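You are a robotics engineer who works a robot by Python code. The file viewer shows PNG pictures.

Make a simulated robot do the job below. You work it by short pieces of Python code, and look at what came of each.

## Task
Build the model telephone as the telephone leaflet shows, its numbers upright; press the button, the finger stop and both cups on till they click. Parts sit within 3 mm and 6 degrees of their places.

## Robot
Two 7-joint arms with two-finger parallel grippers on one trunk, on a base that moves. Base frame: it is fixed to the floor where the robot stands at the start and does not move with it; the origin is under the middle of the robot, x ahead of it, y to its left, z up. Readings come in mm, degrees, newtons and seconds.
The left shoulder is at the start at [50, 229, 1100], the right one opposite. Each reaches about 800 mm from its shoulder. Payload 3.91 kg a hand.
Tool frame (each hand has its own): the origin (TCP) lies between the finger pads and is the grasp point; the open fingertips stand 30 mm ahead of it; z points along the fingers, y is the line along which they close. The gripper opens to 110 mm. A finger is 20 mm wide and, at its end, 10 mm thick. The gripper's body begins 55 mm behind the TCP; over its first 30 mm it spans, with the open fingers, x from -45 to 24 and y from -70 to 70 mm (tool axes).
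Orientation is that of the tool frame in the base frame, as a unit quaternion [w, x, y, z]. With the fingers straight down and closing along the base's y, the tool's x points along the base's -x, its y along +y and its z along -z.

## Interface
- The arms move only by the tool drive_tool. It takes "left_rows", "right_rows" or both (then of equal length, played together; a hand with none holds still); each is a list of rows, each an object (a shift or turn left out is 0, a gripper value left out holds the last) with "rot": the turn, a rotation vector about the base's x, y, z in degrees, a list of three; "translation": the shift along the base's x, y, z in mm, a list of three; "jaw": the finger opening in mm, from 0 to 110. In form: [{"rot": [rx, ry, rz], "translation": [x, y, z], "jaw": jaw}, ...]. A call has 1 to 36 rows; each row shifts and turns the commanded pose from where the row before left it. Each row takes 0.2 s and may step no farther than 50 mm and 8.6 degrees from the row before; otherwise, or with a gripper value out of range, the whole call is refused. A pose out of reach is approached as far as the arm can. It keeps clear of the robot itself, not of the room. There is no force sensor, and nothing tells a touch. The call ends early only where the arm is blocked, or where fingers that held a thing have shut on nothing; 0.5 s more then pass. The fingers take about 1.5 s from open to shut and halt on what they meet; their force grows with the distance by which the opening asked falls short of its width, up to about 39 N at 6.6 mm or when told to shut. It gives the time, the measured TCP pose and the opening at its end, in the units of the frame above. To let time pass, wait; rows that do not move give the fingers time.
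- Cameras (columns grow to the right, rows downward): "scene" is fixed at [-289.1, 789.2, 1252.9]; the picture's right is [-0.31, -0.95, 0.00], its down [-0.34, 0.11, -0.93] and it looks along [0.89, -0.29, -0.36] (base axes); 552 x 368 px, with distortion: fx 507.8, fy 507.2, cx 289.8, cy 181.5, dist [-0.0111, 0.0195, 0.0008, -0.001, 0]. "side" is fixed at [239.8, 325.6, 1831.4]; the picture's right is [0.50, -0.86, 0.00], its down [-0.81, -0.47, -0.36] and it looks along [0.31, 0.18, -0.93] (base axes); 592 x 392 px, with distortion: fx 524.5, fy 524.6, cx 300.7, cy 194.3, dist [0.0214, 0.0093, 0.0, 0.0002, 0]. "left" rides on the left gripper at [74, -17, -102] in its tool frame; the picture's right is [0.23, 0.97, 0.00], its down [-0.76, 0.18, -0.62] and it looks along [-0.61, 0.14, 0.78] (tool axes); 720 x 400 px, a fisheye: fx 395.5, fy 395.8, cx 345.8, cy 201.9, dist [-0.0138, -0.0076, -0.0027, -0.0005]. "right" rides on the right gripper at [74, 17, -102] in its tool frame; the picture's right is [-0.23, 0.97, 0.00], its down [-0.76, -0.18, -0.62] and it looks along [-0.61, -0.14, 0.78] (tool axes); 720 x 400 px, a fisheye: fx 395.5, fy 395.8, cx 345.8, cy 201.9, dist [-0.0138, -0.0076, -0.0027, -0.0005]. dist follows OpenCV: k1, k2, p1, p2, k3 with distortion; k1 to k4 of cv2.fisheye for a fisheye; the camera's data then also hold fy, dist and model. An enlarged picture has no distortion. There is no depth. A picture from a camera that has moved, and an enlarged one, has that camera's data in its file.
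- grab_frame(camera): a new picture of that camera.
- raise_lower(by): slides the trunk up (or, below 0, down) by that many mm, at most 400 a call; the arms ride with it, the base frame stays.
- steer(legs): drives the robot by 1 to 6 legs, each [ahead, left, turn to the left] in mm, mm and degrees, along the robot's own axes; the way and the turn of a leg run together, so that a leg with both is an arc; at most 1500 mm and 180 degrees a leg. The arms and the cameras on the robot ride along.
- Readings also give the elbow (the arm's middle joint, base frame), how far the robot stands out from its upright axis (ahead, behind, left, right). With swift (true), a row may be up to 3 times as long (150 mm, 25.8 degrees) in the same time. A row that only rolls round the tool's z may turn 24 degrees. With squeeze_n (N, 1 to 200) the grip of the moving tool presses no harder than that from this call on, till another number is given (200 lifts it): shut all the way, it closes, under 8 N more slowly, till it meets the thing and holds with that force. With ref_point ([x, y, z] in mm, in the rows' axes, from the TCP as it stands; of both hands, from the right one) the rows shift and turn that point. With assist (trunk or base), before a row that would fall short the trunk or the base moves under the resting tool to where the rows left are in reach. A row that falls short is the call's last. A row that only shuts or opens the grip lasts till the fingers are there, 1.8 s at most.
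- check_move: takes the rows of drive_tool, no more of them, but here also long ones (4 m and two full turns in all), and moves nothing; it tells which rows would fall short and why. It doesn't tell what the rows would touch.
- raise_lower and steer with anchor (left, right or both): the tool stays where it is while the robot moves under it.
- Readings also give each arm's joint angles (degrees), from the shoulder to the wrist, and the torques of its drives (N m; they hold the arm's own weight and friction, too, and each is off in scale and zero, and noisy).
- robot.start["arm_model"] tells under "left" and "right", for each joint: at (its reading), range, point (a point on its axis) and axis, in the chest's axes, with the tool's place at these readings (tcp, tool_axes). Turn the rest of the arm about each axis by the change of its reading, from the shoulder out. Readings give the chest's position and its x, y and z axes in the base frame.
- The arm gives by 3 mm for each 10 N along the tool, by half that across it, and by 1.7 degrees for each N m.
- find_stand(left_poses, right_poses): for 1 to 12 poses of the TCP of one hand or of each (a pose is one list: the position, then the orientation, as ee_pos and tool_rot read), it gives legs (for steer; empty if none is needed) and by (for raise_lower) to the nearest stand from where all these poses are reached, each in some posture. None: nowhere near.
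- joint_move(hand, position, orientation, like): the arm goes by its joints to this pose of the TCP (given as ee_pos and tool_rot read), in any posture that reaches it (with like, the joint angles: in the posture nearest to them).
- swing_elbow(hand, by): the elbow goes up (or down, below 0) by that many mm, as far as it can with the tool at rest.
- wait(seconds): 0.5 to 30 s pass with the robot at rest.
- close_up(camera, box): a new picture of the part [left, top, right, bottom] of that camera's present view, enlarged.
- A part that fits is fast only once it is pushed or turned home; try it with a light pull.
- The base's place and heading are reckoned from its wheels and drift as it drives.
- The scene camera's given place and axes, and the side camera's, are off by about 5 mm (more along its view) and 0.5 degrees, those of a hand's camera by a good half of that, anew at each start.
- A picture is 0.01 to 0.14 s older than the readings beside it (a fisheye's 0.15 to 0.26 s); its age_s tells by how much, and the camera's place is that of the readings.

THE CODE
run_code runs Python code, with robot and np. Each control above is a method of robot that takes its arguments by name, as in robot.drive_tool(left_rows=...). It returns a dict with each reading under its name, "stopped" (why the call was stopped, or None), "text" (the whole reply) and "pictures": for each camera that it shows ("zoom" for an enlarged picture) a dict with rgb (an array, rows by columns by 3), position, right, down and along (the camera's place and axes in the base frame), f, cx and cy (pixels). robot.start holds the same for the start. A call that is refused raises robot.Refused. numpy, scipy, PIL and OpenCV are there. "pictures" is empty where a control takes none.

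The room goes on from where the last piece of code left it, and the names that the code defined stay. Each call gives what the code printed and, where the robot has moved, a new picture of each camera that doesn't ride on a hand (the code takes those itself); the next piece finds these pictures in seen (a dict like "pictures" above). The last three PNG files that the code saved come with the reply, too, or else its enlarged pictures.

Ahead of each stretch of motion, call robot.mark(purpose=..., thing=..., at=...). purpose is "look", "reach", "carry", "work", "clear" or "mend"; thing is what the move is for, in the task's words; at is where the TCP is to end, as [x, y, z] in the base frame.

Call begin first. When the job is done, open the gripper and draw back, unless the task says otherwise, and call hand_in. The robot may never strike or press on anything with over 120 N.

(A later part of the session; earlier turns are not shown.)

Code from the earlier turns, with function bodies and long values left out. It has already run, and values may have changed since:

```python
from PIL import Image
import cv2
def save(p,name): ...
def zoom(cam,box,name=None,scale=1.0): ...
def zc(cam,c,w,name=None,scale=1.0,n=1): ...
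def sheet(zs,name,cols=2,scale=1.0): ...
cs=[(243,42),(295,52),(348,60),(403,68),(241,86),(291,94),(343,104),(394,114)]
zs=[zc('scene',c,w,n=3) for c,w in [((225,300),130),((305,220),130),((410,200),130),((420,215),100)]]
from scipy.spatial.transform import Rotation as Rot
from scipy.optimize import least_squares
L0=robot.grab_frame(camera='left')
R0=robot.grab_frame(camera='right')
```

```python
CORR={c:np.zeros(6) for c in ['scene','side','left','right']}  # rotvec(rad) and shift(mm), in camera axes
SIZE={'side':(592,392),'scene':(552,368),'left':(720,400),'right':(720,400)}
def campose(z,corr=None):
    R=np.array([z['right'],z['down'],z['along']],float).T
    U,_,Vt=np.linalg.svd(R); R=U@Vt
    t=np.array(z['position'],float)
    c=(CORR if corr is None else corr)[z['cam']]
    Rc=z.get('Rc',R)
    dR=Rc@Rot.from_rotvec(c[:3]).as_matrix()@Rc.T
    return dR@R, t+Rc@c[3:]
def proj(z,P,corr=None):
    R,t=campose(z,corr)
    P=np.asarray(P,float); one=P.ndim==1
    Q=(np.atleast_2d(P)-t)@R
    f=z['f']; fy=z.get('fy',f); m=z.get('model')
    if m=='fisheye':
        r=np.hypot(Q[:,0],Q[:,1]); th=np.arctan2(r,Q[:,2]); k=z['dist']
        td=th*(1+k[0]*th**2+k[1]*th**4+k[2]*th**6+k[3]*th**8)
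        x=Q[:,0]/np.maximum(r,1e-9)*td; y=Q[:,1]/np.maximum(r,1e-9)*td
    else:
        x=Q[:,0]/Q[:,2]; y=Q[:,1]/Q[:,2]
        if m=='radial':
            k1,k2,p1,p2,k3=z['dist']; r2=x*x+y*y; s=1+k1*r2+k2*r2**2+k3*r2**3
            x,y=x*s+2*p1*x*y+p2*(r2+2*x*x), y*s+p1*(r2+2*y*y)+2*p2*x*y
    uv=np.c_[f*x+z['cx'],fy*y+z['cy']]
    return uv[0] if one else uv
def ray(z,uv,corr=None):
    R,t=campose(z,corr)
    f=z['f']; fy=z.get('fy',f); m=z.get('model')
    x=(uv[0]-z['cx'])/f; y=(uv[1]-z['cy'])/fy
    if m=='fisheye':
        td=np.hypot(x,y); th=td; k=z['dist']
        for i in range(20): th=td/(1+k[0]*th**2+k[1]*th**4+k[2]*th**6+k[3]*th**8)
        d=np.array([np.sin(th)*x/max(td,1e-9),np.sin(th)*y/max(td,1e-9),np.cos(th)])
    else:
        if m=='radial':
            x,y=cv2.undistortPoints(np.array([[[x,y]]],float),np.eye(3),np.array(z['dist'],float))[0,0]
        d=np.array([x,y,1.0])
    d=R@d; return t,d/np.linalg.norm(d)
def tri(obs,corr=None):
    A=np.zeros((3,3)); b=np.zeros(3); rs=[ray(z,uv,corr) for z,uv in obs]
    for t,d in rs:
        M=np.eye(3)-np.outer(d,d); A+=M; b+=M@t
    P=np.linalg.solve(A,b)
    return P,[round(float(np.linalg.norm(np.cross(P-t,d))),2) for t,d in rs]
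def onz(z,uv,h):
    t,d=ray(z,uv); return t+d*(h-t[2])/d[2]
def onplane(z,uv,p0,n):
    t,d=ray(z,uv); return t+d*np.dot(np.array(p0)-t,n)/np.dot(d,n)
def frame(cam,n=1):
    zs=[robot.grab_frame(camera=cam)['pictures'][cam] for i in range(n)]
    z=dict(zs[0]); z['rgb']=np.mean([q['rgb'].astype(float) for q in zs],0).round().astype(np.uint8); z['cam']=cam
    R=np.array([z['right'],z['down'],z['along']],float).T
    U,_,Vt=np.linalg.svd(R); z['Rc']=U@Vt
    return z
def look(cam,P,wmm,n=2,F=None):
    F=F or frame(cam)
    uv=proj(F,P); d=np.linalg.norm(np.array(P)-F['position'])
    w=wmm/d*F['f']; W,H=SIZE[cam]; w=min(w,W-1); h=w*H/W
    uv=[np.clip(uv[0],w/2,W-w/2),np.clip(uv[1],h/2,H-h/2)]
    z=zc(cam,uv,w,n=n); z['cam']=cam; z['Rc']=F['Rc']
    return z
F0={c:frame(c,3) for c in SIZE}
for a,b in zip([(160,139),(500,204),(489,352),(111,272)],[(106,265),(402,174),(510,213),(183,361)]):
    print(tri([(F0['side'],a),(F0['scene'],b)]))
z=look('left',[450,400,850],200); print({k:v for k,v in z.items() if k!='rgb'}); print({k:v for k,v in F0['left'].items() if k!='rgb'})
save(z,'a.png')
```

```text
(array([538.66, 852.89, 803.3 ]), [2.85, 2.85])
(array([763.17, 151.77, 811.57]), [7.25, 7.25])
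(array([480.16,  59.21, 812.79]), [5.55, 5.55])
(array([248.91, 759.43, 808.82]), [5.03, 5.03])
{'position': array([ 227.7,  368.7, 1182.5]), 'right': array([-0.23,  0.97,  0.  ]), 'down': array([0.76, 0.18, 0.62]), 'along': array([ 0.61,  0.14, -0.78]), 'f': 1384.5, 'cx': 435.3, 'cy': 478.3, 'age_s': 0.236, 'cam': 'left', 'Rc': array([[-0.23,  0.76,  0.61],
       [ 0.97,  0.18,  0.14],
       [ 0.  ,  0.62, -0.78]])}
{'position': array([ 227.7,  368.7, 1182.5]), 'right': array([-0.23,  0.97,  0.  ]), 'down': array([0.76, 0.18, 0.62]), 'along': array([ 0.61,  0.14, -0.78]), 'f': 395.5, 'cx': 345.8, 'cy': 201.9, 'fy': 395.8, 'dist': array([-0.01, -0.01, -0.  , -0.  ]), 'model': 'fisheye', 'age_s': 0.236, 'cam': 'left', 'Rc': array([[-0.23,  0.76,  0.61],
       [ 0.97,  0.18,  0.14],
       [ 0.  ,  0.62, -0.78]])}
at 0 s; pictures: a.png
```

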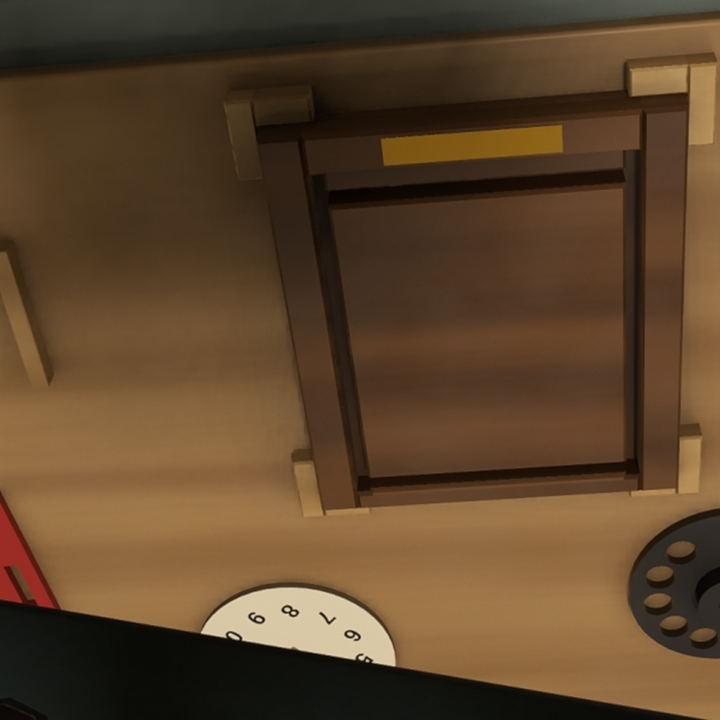

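```python
def zt(cam,c,w):
    z=zc(cam,c,w,n=3); z['cam']=cam; z['Rc']=F0[cam]['Rc']; return z
SA=[zt('side',c,130) for c in [(200,182),(310,205),(440,245),(420,295)]]
SB=[zt('side',(182,245),130),zt('side',(307,265),130),zt('scene',(195,240),170),zt('scene',(345,245),130)]
SC=[zt('scene',c,w) for c,w in [((225,300),130),((305,220),130),((410,200),130),((420,215),100)]]
def pk(zs,x,y,cols=2,scale=1.5):
    h=max(z['rgb'].shape[0] for z in zs); w=max(z['rgb'].shape[1] for z in zs)
    x=(x+.5)/scale-.5; y=(y+.5)/scale-.5
    i=int(y//h); j=int(x//w)
    return zs[i*cols+j],(x-j*w,y-i*h)
A=lambda x,y:pk(SA,x,y); B=lambda x,y:pk(SB,x,y); C=lambda x,y:pk(SC,x,y)
Hh=lambda x,y:pk([F0['left'],F0['right']],x,y,1,2)
ZL=z
PTS={
'backTL':[A(165,17),B(95,798)],'backTR':[A(444,71),B(328,736)],'backBL':[A(227,131),B(122,1003)],
'frTL':[A(124,329),B(204,1024)],'frTR':[A(401,381),B(443,946)],'frBR':[A(416,418),B(447,1023)],
's1b':[A(526,516),B(586,1011)],'s1t':[A(512,486),B(583,938)],'s2b':[A(704,552),B(720,963)],'s2t':[A(695,522),B(718,890)],
'disc':[A(1658,297),B(1205,644),Hh(1298,1038)],
'tpNL':[A(141,960),C(297,917),Hh(450,411),Hh(1183,981)],'tpFL':[A(149,687),C(97,847),Hh(1213,1075)],'tpNR':[A(508,992),C(479,829)],'tpFR':[A(507,717),C(283,765)],
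'bdFR':[A(854,609),C(349,674)],'pegL':[B(171,240),C(166,321)],'pegR':[B(683,296),C(685,84)],
'labF':[B(444,517),C(670,373),Hh(1121,184)],'labN':[B(431,564),C(705,402),Hh(1124,159)],
'baseFL':[B(1160,42),B(1022,822),(ZL,(677,489))],'baseFR':[B(1559,122),B(1328,714),(ZL,(324,509))],
'brNL':[B(1441,969),(ZL,(562,125))],'brNR':[B(1571,911),(ZL,(381,139)),B(1353,546)],'brFR':[B(1549,901),(ZL,(385,166)),B(1357,518)],
'bdNR':[(F0['side'],(489,352)),Hh(132,248),Hh(818,908)],
'post':[A(341,816),C(293,778),C(1003,635)],'peg':[A(236,710),C(160,810)],'button':[A(752,866),C(489,727)],'cupR':[A(1442,844),C(597,860),C(1398,743)],
'cupL':[A(409,266),B(362,934)],'stop':[A(456,440),B(507,974),C(344,33)],'dial':[A(1111,257),C(1039,350)],
}
cams=['scene','side','left','right']; names=list(PTS)
P0=np.array([tri(PTS[n])[0] for n in names])
def resid(x):
    corr={c:x[6*i:6*i+6] for i,c in enumerate(cams)}
    P=x[24:].reshape(-1,3); r=[]
    for n,p in zip(names,P):
        for z,uv in PTS[n]: r+=list((proj(z,p,corr)-uv)/(0.6 if 'model' in z else 1.0))
    for c in cams:
        s=1 if c in('scene','side') else .55
        r+=list(corr[c][:3]/np.radians(.35*s))+list(corr[c][3:]/(4*s))
    return np.array(r)
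sol=least_squares(resid,np.r_[np.zeros(24),P0.ravel()],loss='soft_l1',x_scale='jac')
for i,c in enumerate(cams):
    CORR[c]=sol.x[6*i:6*i+6]; print(c,np.degrees(CORR[c][:3]),CORR[c][3:])
print(np.sqrt(np.mean(sol.fun**2)))
PW=dict(zip(names,sol.x[24:].reshape(-1,3)))
d=PW['bdFR']-PW['bdNR']; print(np.degrees(np.arctan2(d[1],d[0])))
d=PW['baseFL']-PW['baseFR']; print(np.degrees(np.arctan2(d[1],d[0]))-90)
Rb=Rot.from_euler('z',18,degrees=True).as_matrix(); Ob=np.array([365,409,810.])
for n in names: print(n,PW[n],(PW[n]-Ob)@Rb,tri(PTS[n])[1])
```

```text
scene [-0.1  -0.06  0.36] [-3.27  0.11  0.82]
side [-0.14  0.06  0.06] [0.77 1.11 1.5 ]
left [ 0.04  0.08 -0.35] [ 0.38 -0.44  0.37]
right [-0.02  0.01  0.07] [-0.82  0.73 -1.08]
0.38030471197484317
18.281889533113144
18.30110782567553
backTL [508.8  807.71 884.74] [259.97 334.76  74.74] [0.1, 0.1]
backTR [535.41 727.38 884.07] [260.46 250.14  74.07] [0.09, 0.09]
backBL [508.54 807.96 805.64] [259.8  335.08  -4.36] [0.02, 0.02]
frTL [432.04 782.52 836.21] [179.18 334.53  26.21] [0.03, 0.03]
frTR [459.85 702.12 834.96] [180.78 249.46  24.96] [0.27, 0.27]
frBR [458.76 702.73 805.5 ] [179.94 250.38  -4.5 ] [0.06, 0.06]
s1b [449.12 656.15 806.58] [156.38 209.06  -3.42] [0.03, 0.03]
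s1t [449.01 655.68 835.12] [156.12 208.64  25.12] [0.14, 0.14]
s2b [466.42 603.82 806.27] [156.65 153.94  -3.73] [0.02, 0.02]
s2t [466.52 603.3  835.41] [156.59 153.42  25.41] [0.26, 0.26]
disc [616.61 406.13 807.06] [238.41 -80.48  -2.94] [0.27, 0.2, 0.43]
tpNL [559.15 290.68 807.99] [ 148.08 -172.52   -2.01] [0.24, 0.46, 0.67, 0.18]
tpFL [636.04 326.   806.73] [ 232.13 -162.69   -3.27] [0.13, 0.15, 0.17]
tpNR [604.26 194.42 807.75] [ 161.24 -278.01   -2.25] [0.15, 0.15]
tpFR [681.07 229.25 807.17] [ 245.05 -268.62   -2.83] [0.09, 0.09]
bdFR [767.42 152.05 802.88] [ 303.32 -368.73   -7.12] [0.02, 0.02]
pegL [336.03 743.18 826.91] [ 75.71 326.78  16.91] [0.16, 0.16]
pegR [396.5  605.69 826.35] [ 90.74 177.33  16.35] [0.06, 0.06]
labF [310.28 634.59 805.38] [ 17.67 231.46  -4.62] [0.2, 0.1, 0.12]
labN [297.14 630.03 805.44] [  3.76 231.18  -4.56] [0.57, 0.47, 1.0]
baseFL [492.62 514.71 820.68] [154.04  61.1   10.68] [0.32, 0.18, 0.38]
baseFR [530.09 401.42 819.81] [154.67 -58.23   9.81] [0.15, 0.15, 0.13]
brNL [376.87 439.77 821.82] [20.8  25.59 11.82] [0.34, 0.34]
brNR [392.89 392.2  821.67] [ 21.33 -24.6   11.67] [0.17, 0.13, 0.06]
brFR [400.46 394.99 821.49] [ 29.4  -24.28  11.49] [0.06, 0.18, 0.14]
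bdNR [482.95  58.07 801.  ] [   3.73 -370.2    -9.  ] [0.95, 0.93, 0.55]
post [619.56 260.53 830.15] [ 196.22 -219.87   20.15] [0.03, 0.14, 0.13]
peg [639.08 300.61 815.8 ] [ 227.17 -187.78    5.8 ] [0.09, 0.09]
button [671.71 149.23 815.22] [ 211.43 -341.84    5.22] [0.03, 0.03]
cupR [534.49 195.43 825.02] [  95.2  -255.49   15.02] [0.13, 0.06, 0.14]
cupL [494.27 725.14 825.29] [220.64 260.73  15.29] [0.2, 0.2]
stop [455.07 681.76 823.11] [169.95 231.57  13.11] [0.31, 0.33, 0.15]
dial [541.49 553.65 816.98] [212.55  83.04   6.98] [0.25, 0.25]
at 0 s; pictures: 120_zoom.png, 121_zoom.png, 122_zoom.png
```

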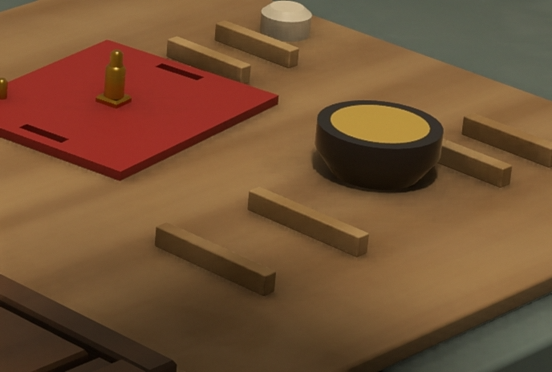

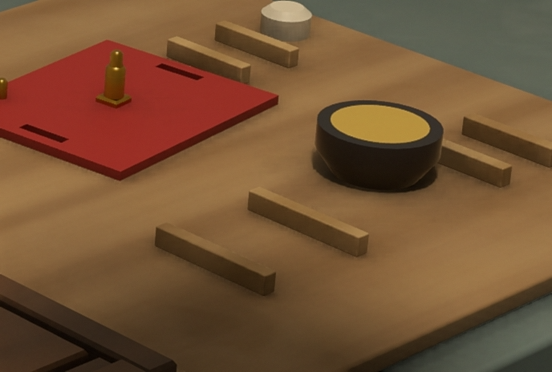

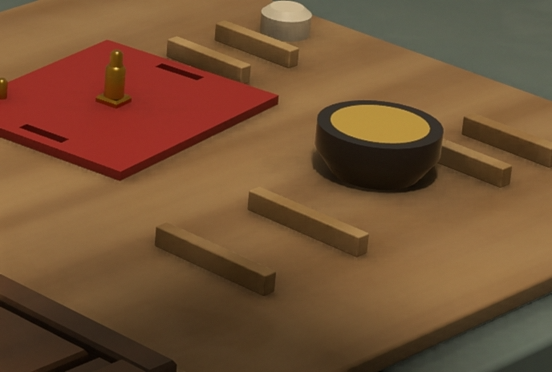

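```python
Rb=Rot.from_euler('z',18.2,degrees=True).as_matrix(); Ob=np.array([365,409,805.])
def W(u,v,w=0): return Ob+Rb@np.array([u,v,w],float)
def Bf(P): return (np.asarray(P)-Ob)@Rb
S1=[look('scene',W(255,180,95),150,F=F0['scene']),look('scene',W(200,180,40),170,F=F0['scene']),look('side',W(255,180,95),150,F=F0['side']),look('side',W(200,180,40),170,F=F0['side'])]
sheet(S1,'a.png',scale=1.6)
S2=[look('left',W(35,45,15),55,F=F0['left']),look('left',W(35,-45,15),55,F=F0['left']),look('left',W(140,45,15),65,F=F0['left']),look('left',W(140,-45,15),65,F=F0['left'])]
def bright(z,g=0.55):
    return (255*(z['rgb']/255.)**g).astype(np.uint8)
sheet([bright(z) for z in S2],'b.png',scale=1)
S3=[look('side',W(140,35,15),100,F=F0['side']),look('side',W(140,-35,15),100,F=F0['side']),look('side',W(35,-40,15),100,F=F0['side']),look('scene',W(35,40,15),100,F=F0['scene'])]
sheet([bright(z) for z in S3],'c.png',scale=1.6)
```

```text
at 0 s; pictures: a.png, b.png, c.png
```

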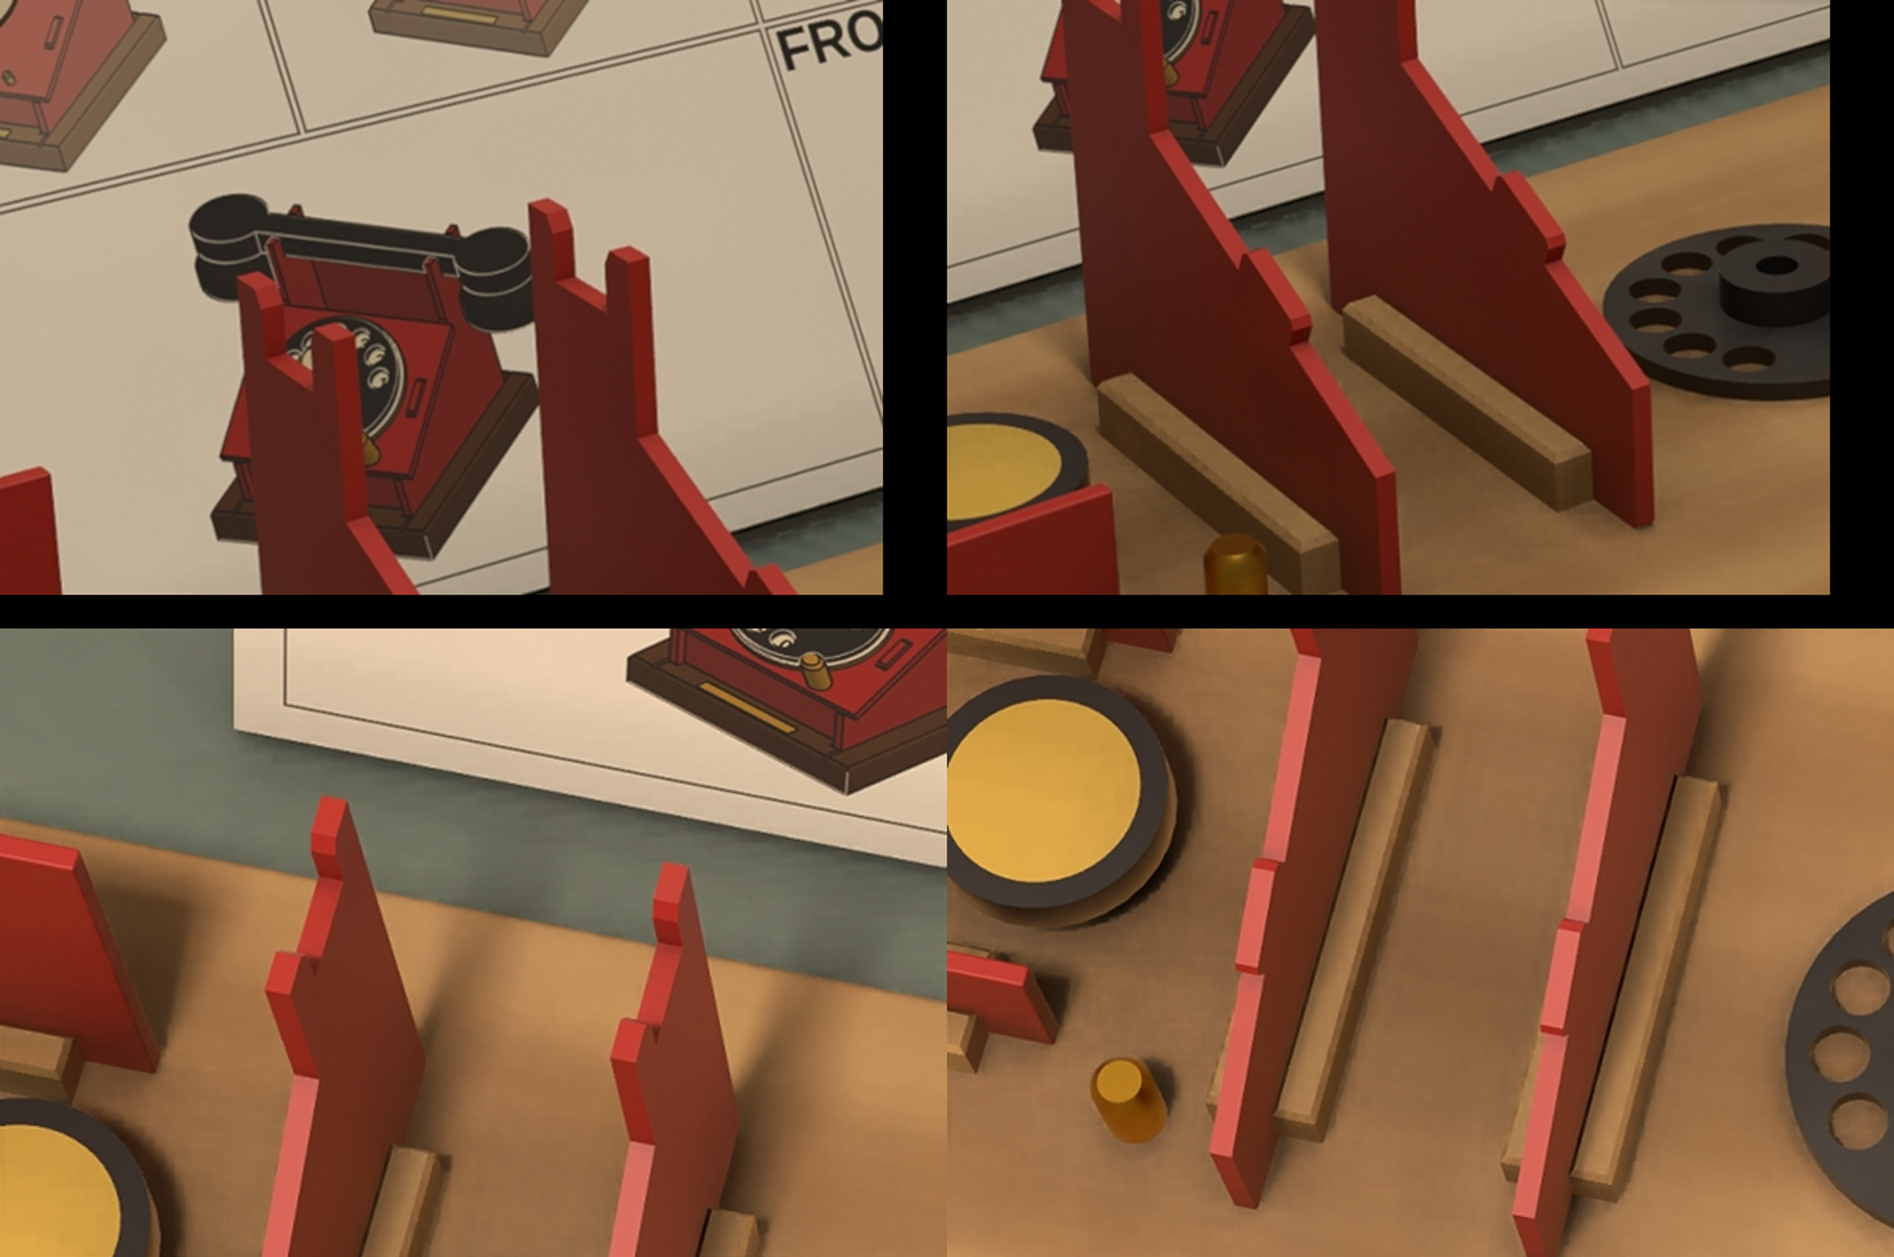

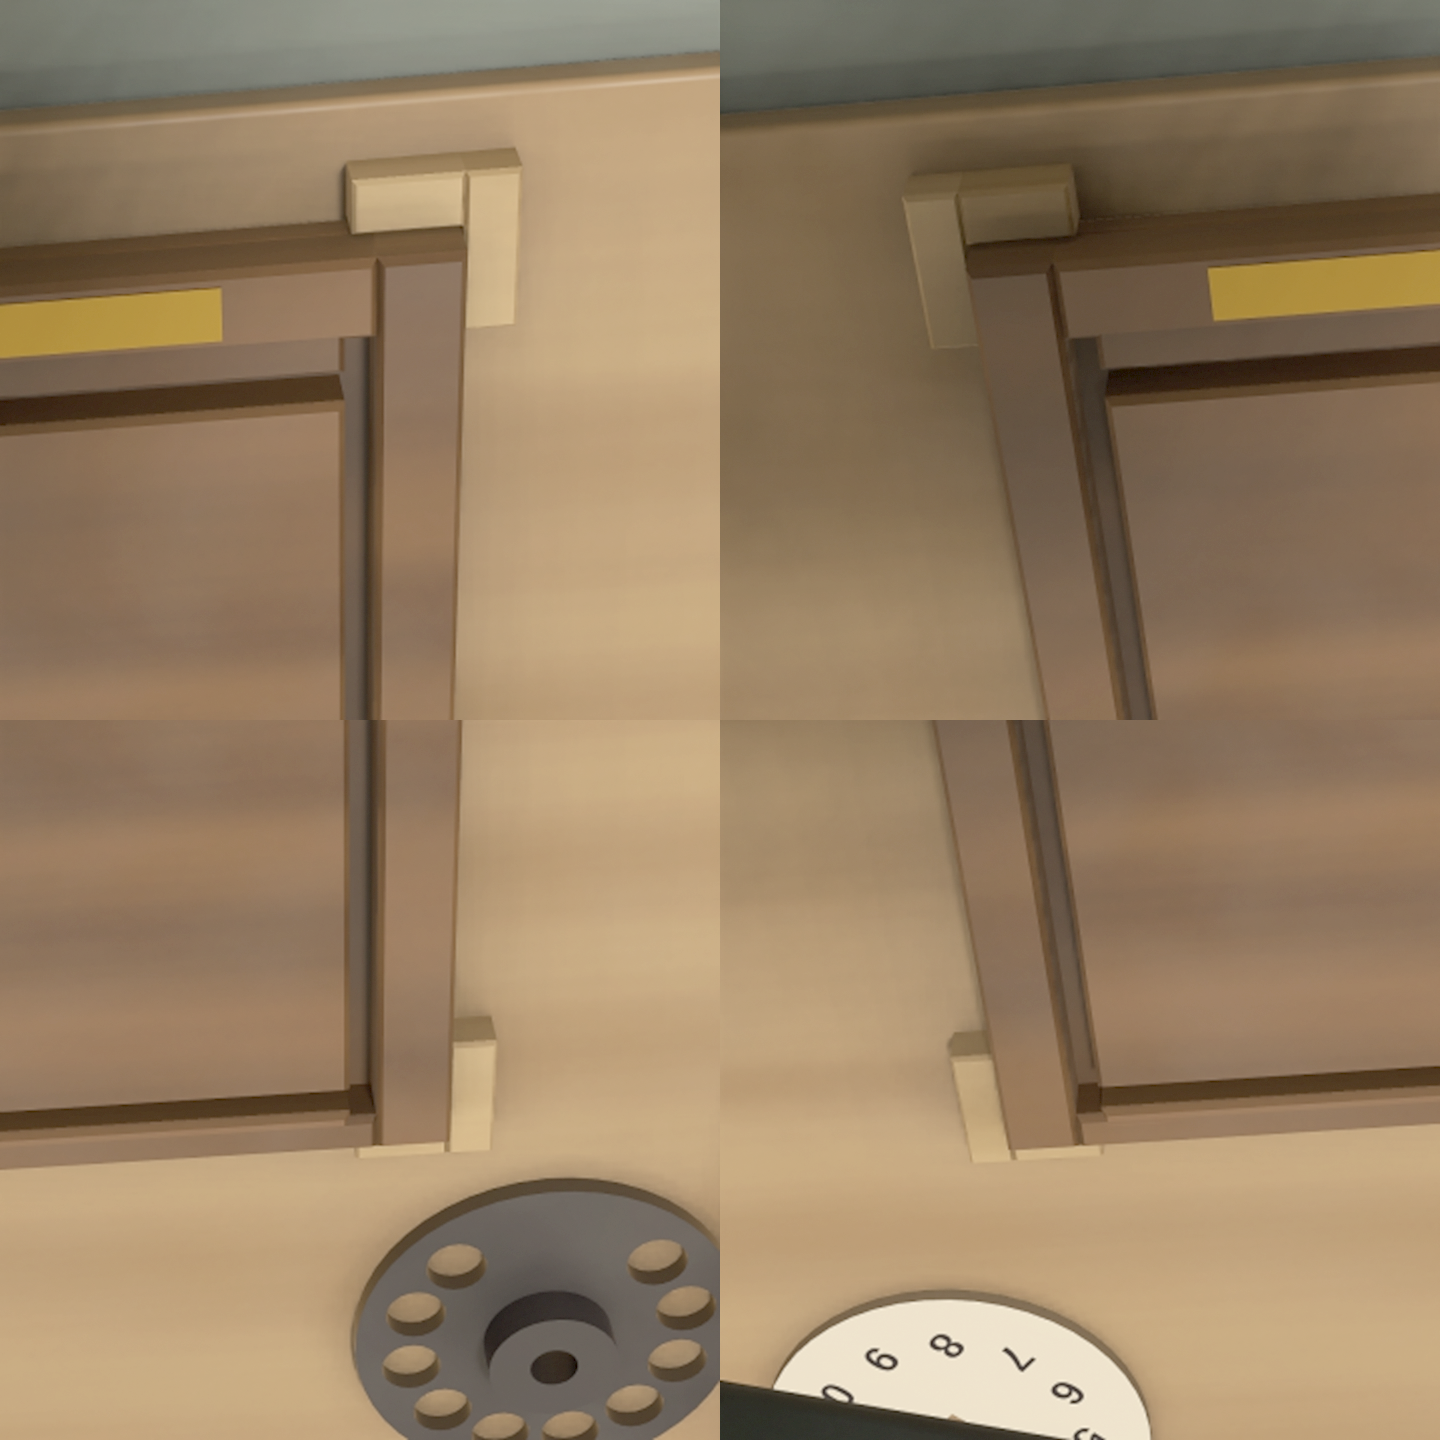

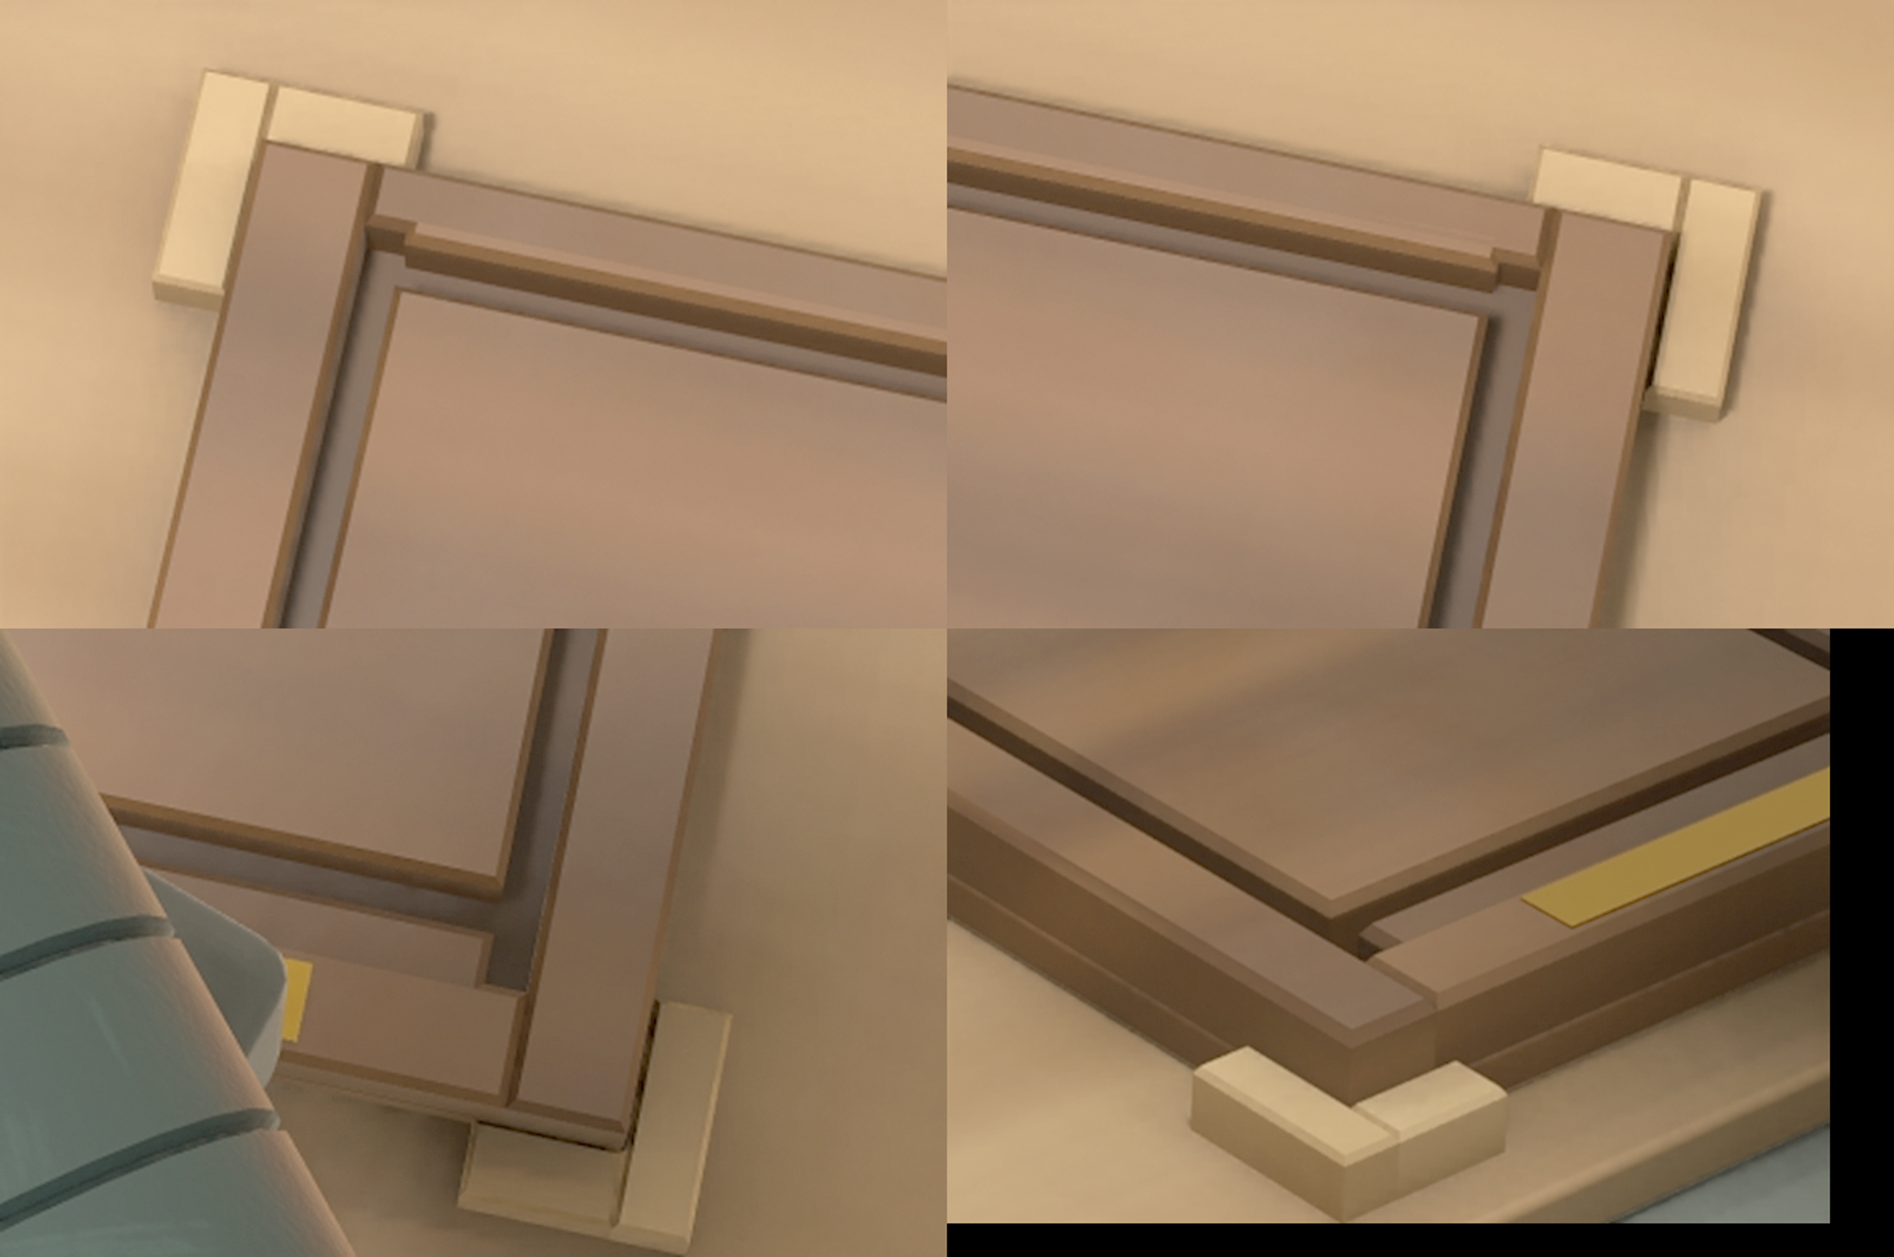

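```python
a=lambda x,y:pk(S1,x,y,2,1.6); b=lambda x,y:pk(S2,x,y,2,1); c_=lambda x,y:pk(S3,x,y,2,1.6)
def T(*o):
    P,e=tri(o); return Bf(P),e
print('side wall 2')
for n,o in dict(backtopL=(a(528,204),a(661,862)),backtopR=(a(549,198),a(688,867)),ftopL=(a(627,262),a(611,1057)),ftopR=(a(648,256),a(638,1062)),
  kneeL=(a(638,439),a(631,1139)),kneeR=(a(657,433),a(654,1143)),frontL=(a(1632,389),a(1514,1215)),frontR=(a(1649,384),a(1536,1218)),
  tablowL=(a(1545,265),a(1545,1032)),tabtopL=(a(1546,237),a(1541,1024)),tabhiL=(a(1502,175),a(1558,928)),tabhibase=(a(1495,190),a(1568,918)),
  notchbackR=(a(575,278),a(680,947))).items(): print(n,T(*o))
print('back bottom', Bf(onplane(*a(1333,300),W(0,153,0),Rb[:,1])), Bf(onz(*a(740,1123),805.5)))
print('base')
for n,o in dict(inNL=(b(339,412),c_(1332,899)),inNR=(b(1114,408),c_(496,876)),inFL=(b(345,1089),c_(402,293)),inFR=(b(1103,1086),c_(1479,319)),
 outNL=(b(461,263),c_(1352,1029)),outNR=(b(973,279),c_(622,1119)),outFL=(b(447,1141),c_(269,143)),outFR=(b(1011,1149),c_(1665,232)),
 floorFR=(b(1103,1090),c_(1494,291))).items(): print(n,T(*o))
for n,p in dict(gFL=c_(375,213),gFL2=c_(415,224),gFR=c_(1493,247),gFR2=c_(1537,256),gNR=c_(483,985),gNR2=c_(527,992),frontg=c_(490,932),backg=c_(1490,262)).items(): print(n,Bf(onz(*p,821)))
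print('floor',Bf(onplane(*c_(1494,291),W(144,0,0),Rb[:,0])),Bf(onplane(*c_(1495,275),W(144,0,0),Rb[:,0])))
S4=[look('scene',PW['post']-[0,0,10],100,F=F0['scene']),look('side',PW['post']-[0,0,20],190,F=F0['side']),look('scene',PW['button'],100,F=F0['scene']),look('scene',PW['stop'],100,F=F0['scene'])]
sheet([bright(z,.8) for z in S4],'a.png',scale=1.6)
S5=[look('right',PW['disc'],100,F=F0['right']),look('right',PW['button'],60,F=F0['right']),look('right',PW['cupR'],100,F=F0['right']),look('left',PW['pegR'],100,F=F0['left'])]
sheet([bright(z,.8) for z in S5],'b.png',scale=1)
S6=[look('scene',PW['dial'],100,F=F0['scene']),look('side',PW['dial'],100,F=F0['side']),look('scene',PW['disc'],100,F=F0['scene']),look('side',PW['disc'],100,F=F0['side'])]
sheet([bright(z,.7) for z in S6],'c.png',scale=1.6)
```

```text
side wall 2
backtopL (array([272.34, 153.55, 100.07]), [0.09, 0.09])
backtopR (array([272.42, 149.28, 100.08]), [0.01, 0.01])
ftopL (array([238.62, 153.29, 100.14]), [0.26, 0.26])
ftopR (array([238.73, 149.08, 100.1 ]), [0.34, 0.34])
kneeL (array([238.66, 153.25,  67.72]), [0.05, 0.05])
kneeR (array([238.71, 149.48,  67.79]), [0.05, 0.05])
frontL (array([157.18, 153.18,  30.1 ]), [0.19, 0.19])
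frontR (array([157.49, 149.27,  29.77]), [0.12, 0.12])
tablowL (array([186.73, 153.4 ,  44.21]), [0.01, 0.01])
tabtopL (array([186.  , 153.29,  50.37]), [0.07, 0.07])
tabhiL (array([201.44, 153.32,  57.53]), [0.01, 0.01])
tabhibase (array([205.23, 152.92,  52.81]), [0.14, 0.14])
notchbackR (array([264.09, 149.65,  87.97]), [0.01, 0.01])
back bottom [272.88 153.     1.29] [272.39 149.5    0.5 ]
base
inNL (array([41.96, 42.28, 16.18]), [0.09, 0.09])
inNR (array([ 41.85, -40.99,  16.85]), [0.06, 0.06])
inFL (array([140.34,  42.63,  16.7 ]), [0.0, 0.0])
inFR (array([140.12, -41.03,  16.89]), [0.05, 0.05])
outNL (array([20.23, 59.52, 16.07]), [0.08, 0.08])
outNR (array([ 20.15, -58.54,  16.2 ]), [0.19, 0.19])
outFL (array([153.69,  60.11,  16.04]), [0.14, 0.14])
outFR (array([153.66, -58.59,  15.9 ]), [0.25, 0.25])
floorFR (array([144.88, -41.88,  11.91]), [0.08, 0.08])
gFL [148.5   47.36  16.  ]
gFL2 [148.2   42.97  16.  ]
gFR [148.37 -40.96  16.  ]
gFR2 [148.36 -45.67  16.  ]
gNR [ 30.75 -41.79  16.  ]
gNR2 [ 30.98 -46.36  16.  ]
frontg [ 36.24 -41.44  16.  ]
backg [146.7  -40.96  16.  ]
floor [144.   -41.96  14.93] [144.   -41.73  20.93]
at 0 s; pictures: a.png, b.png, c.png
```

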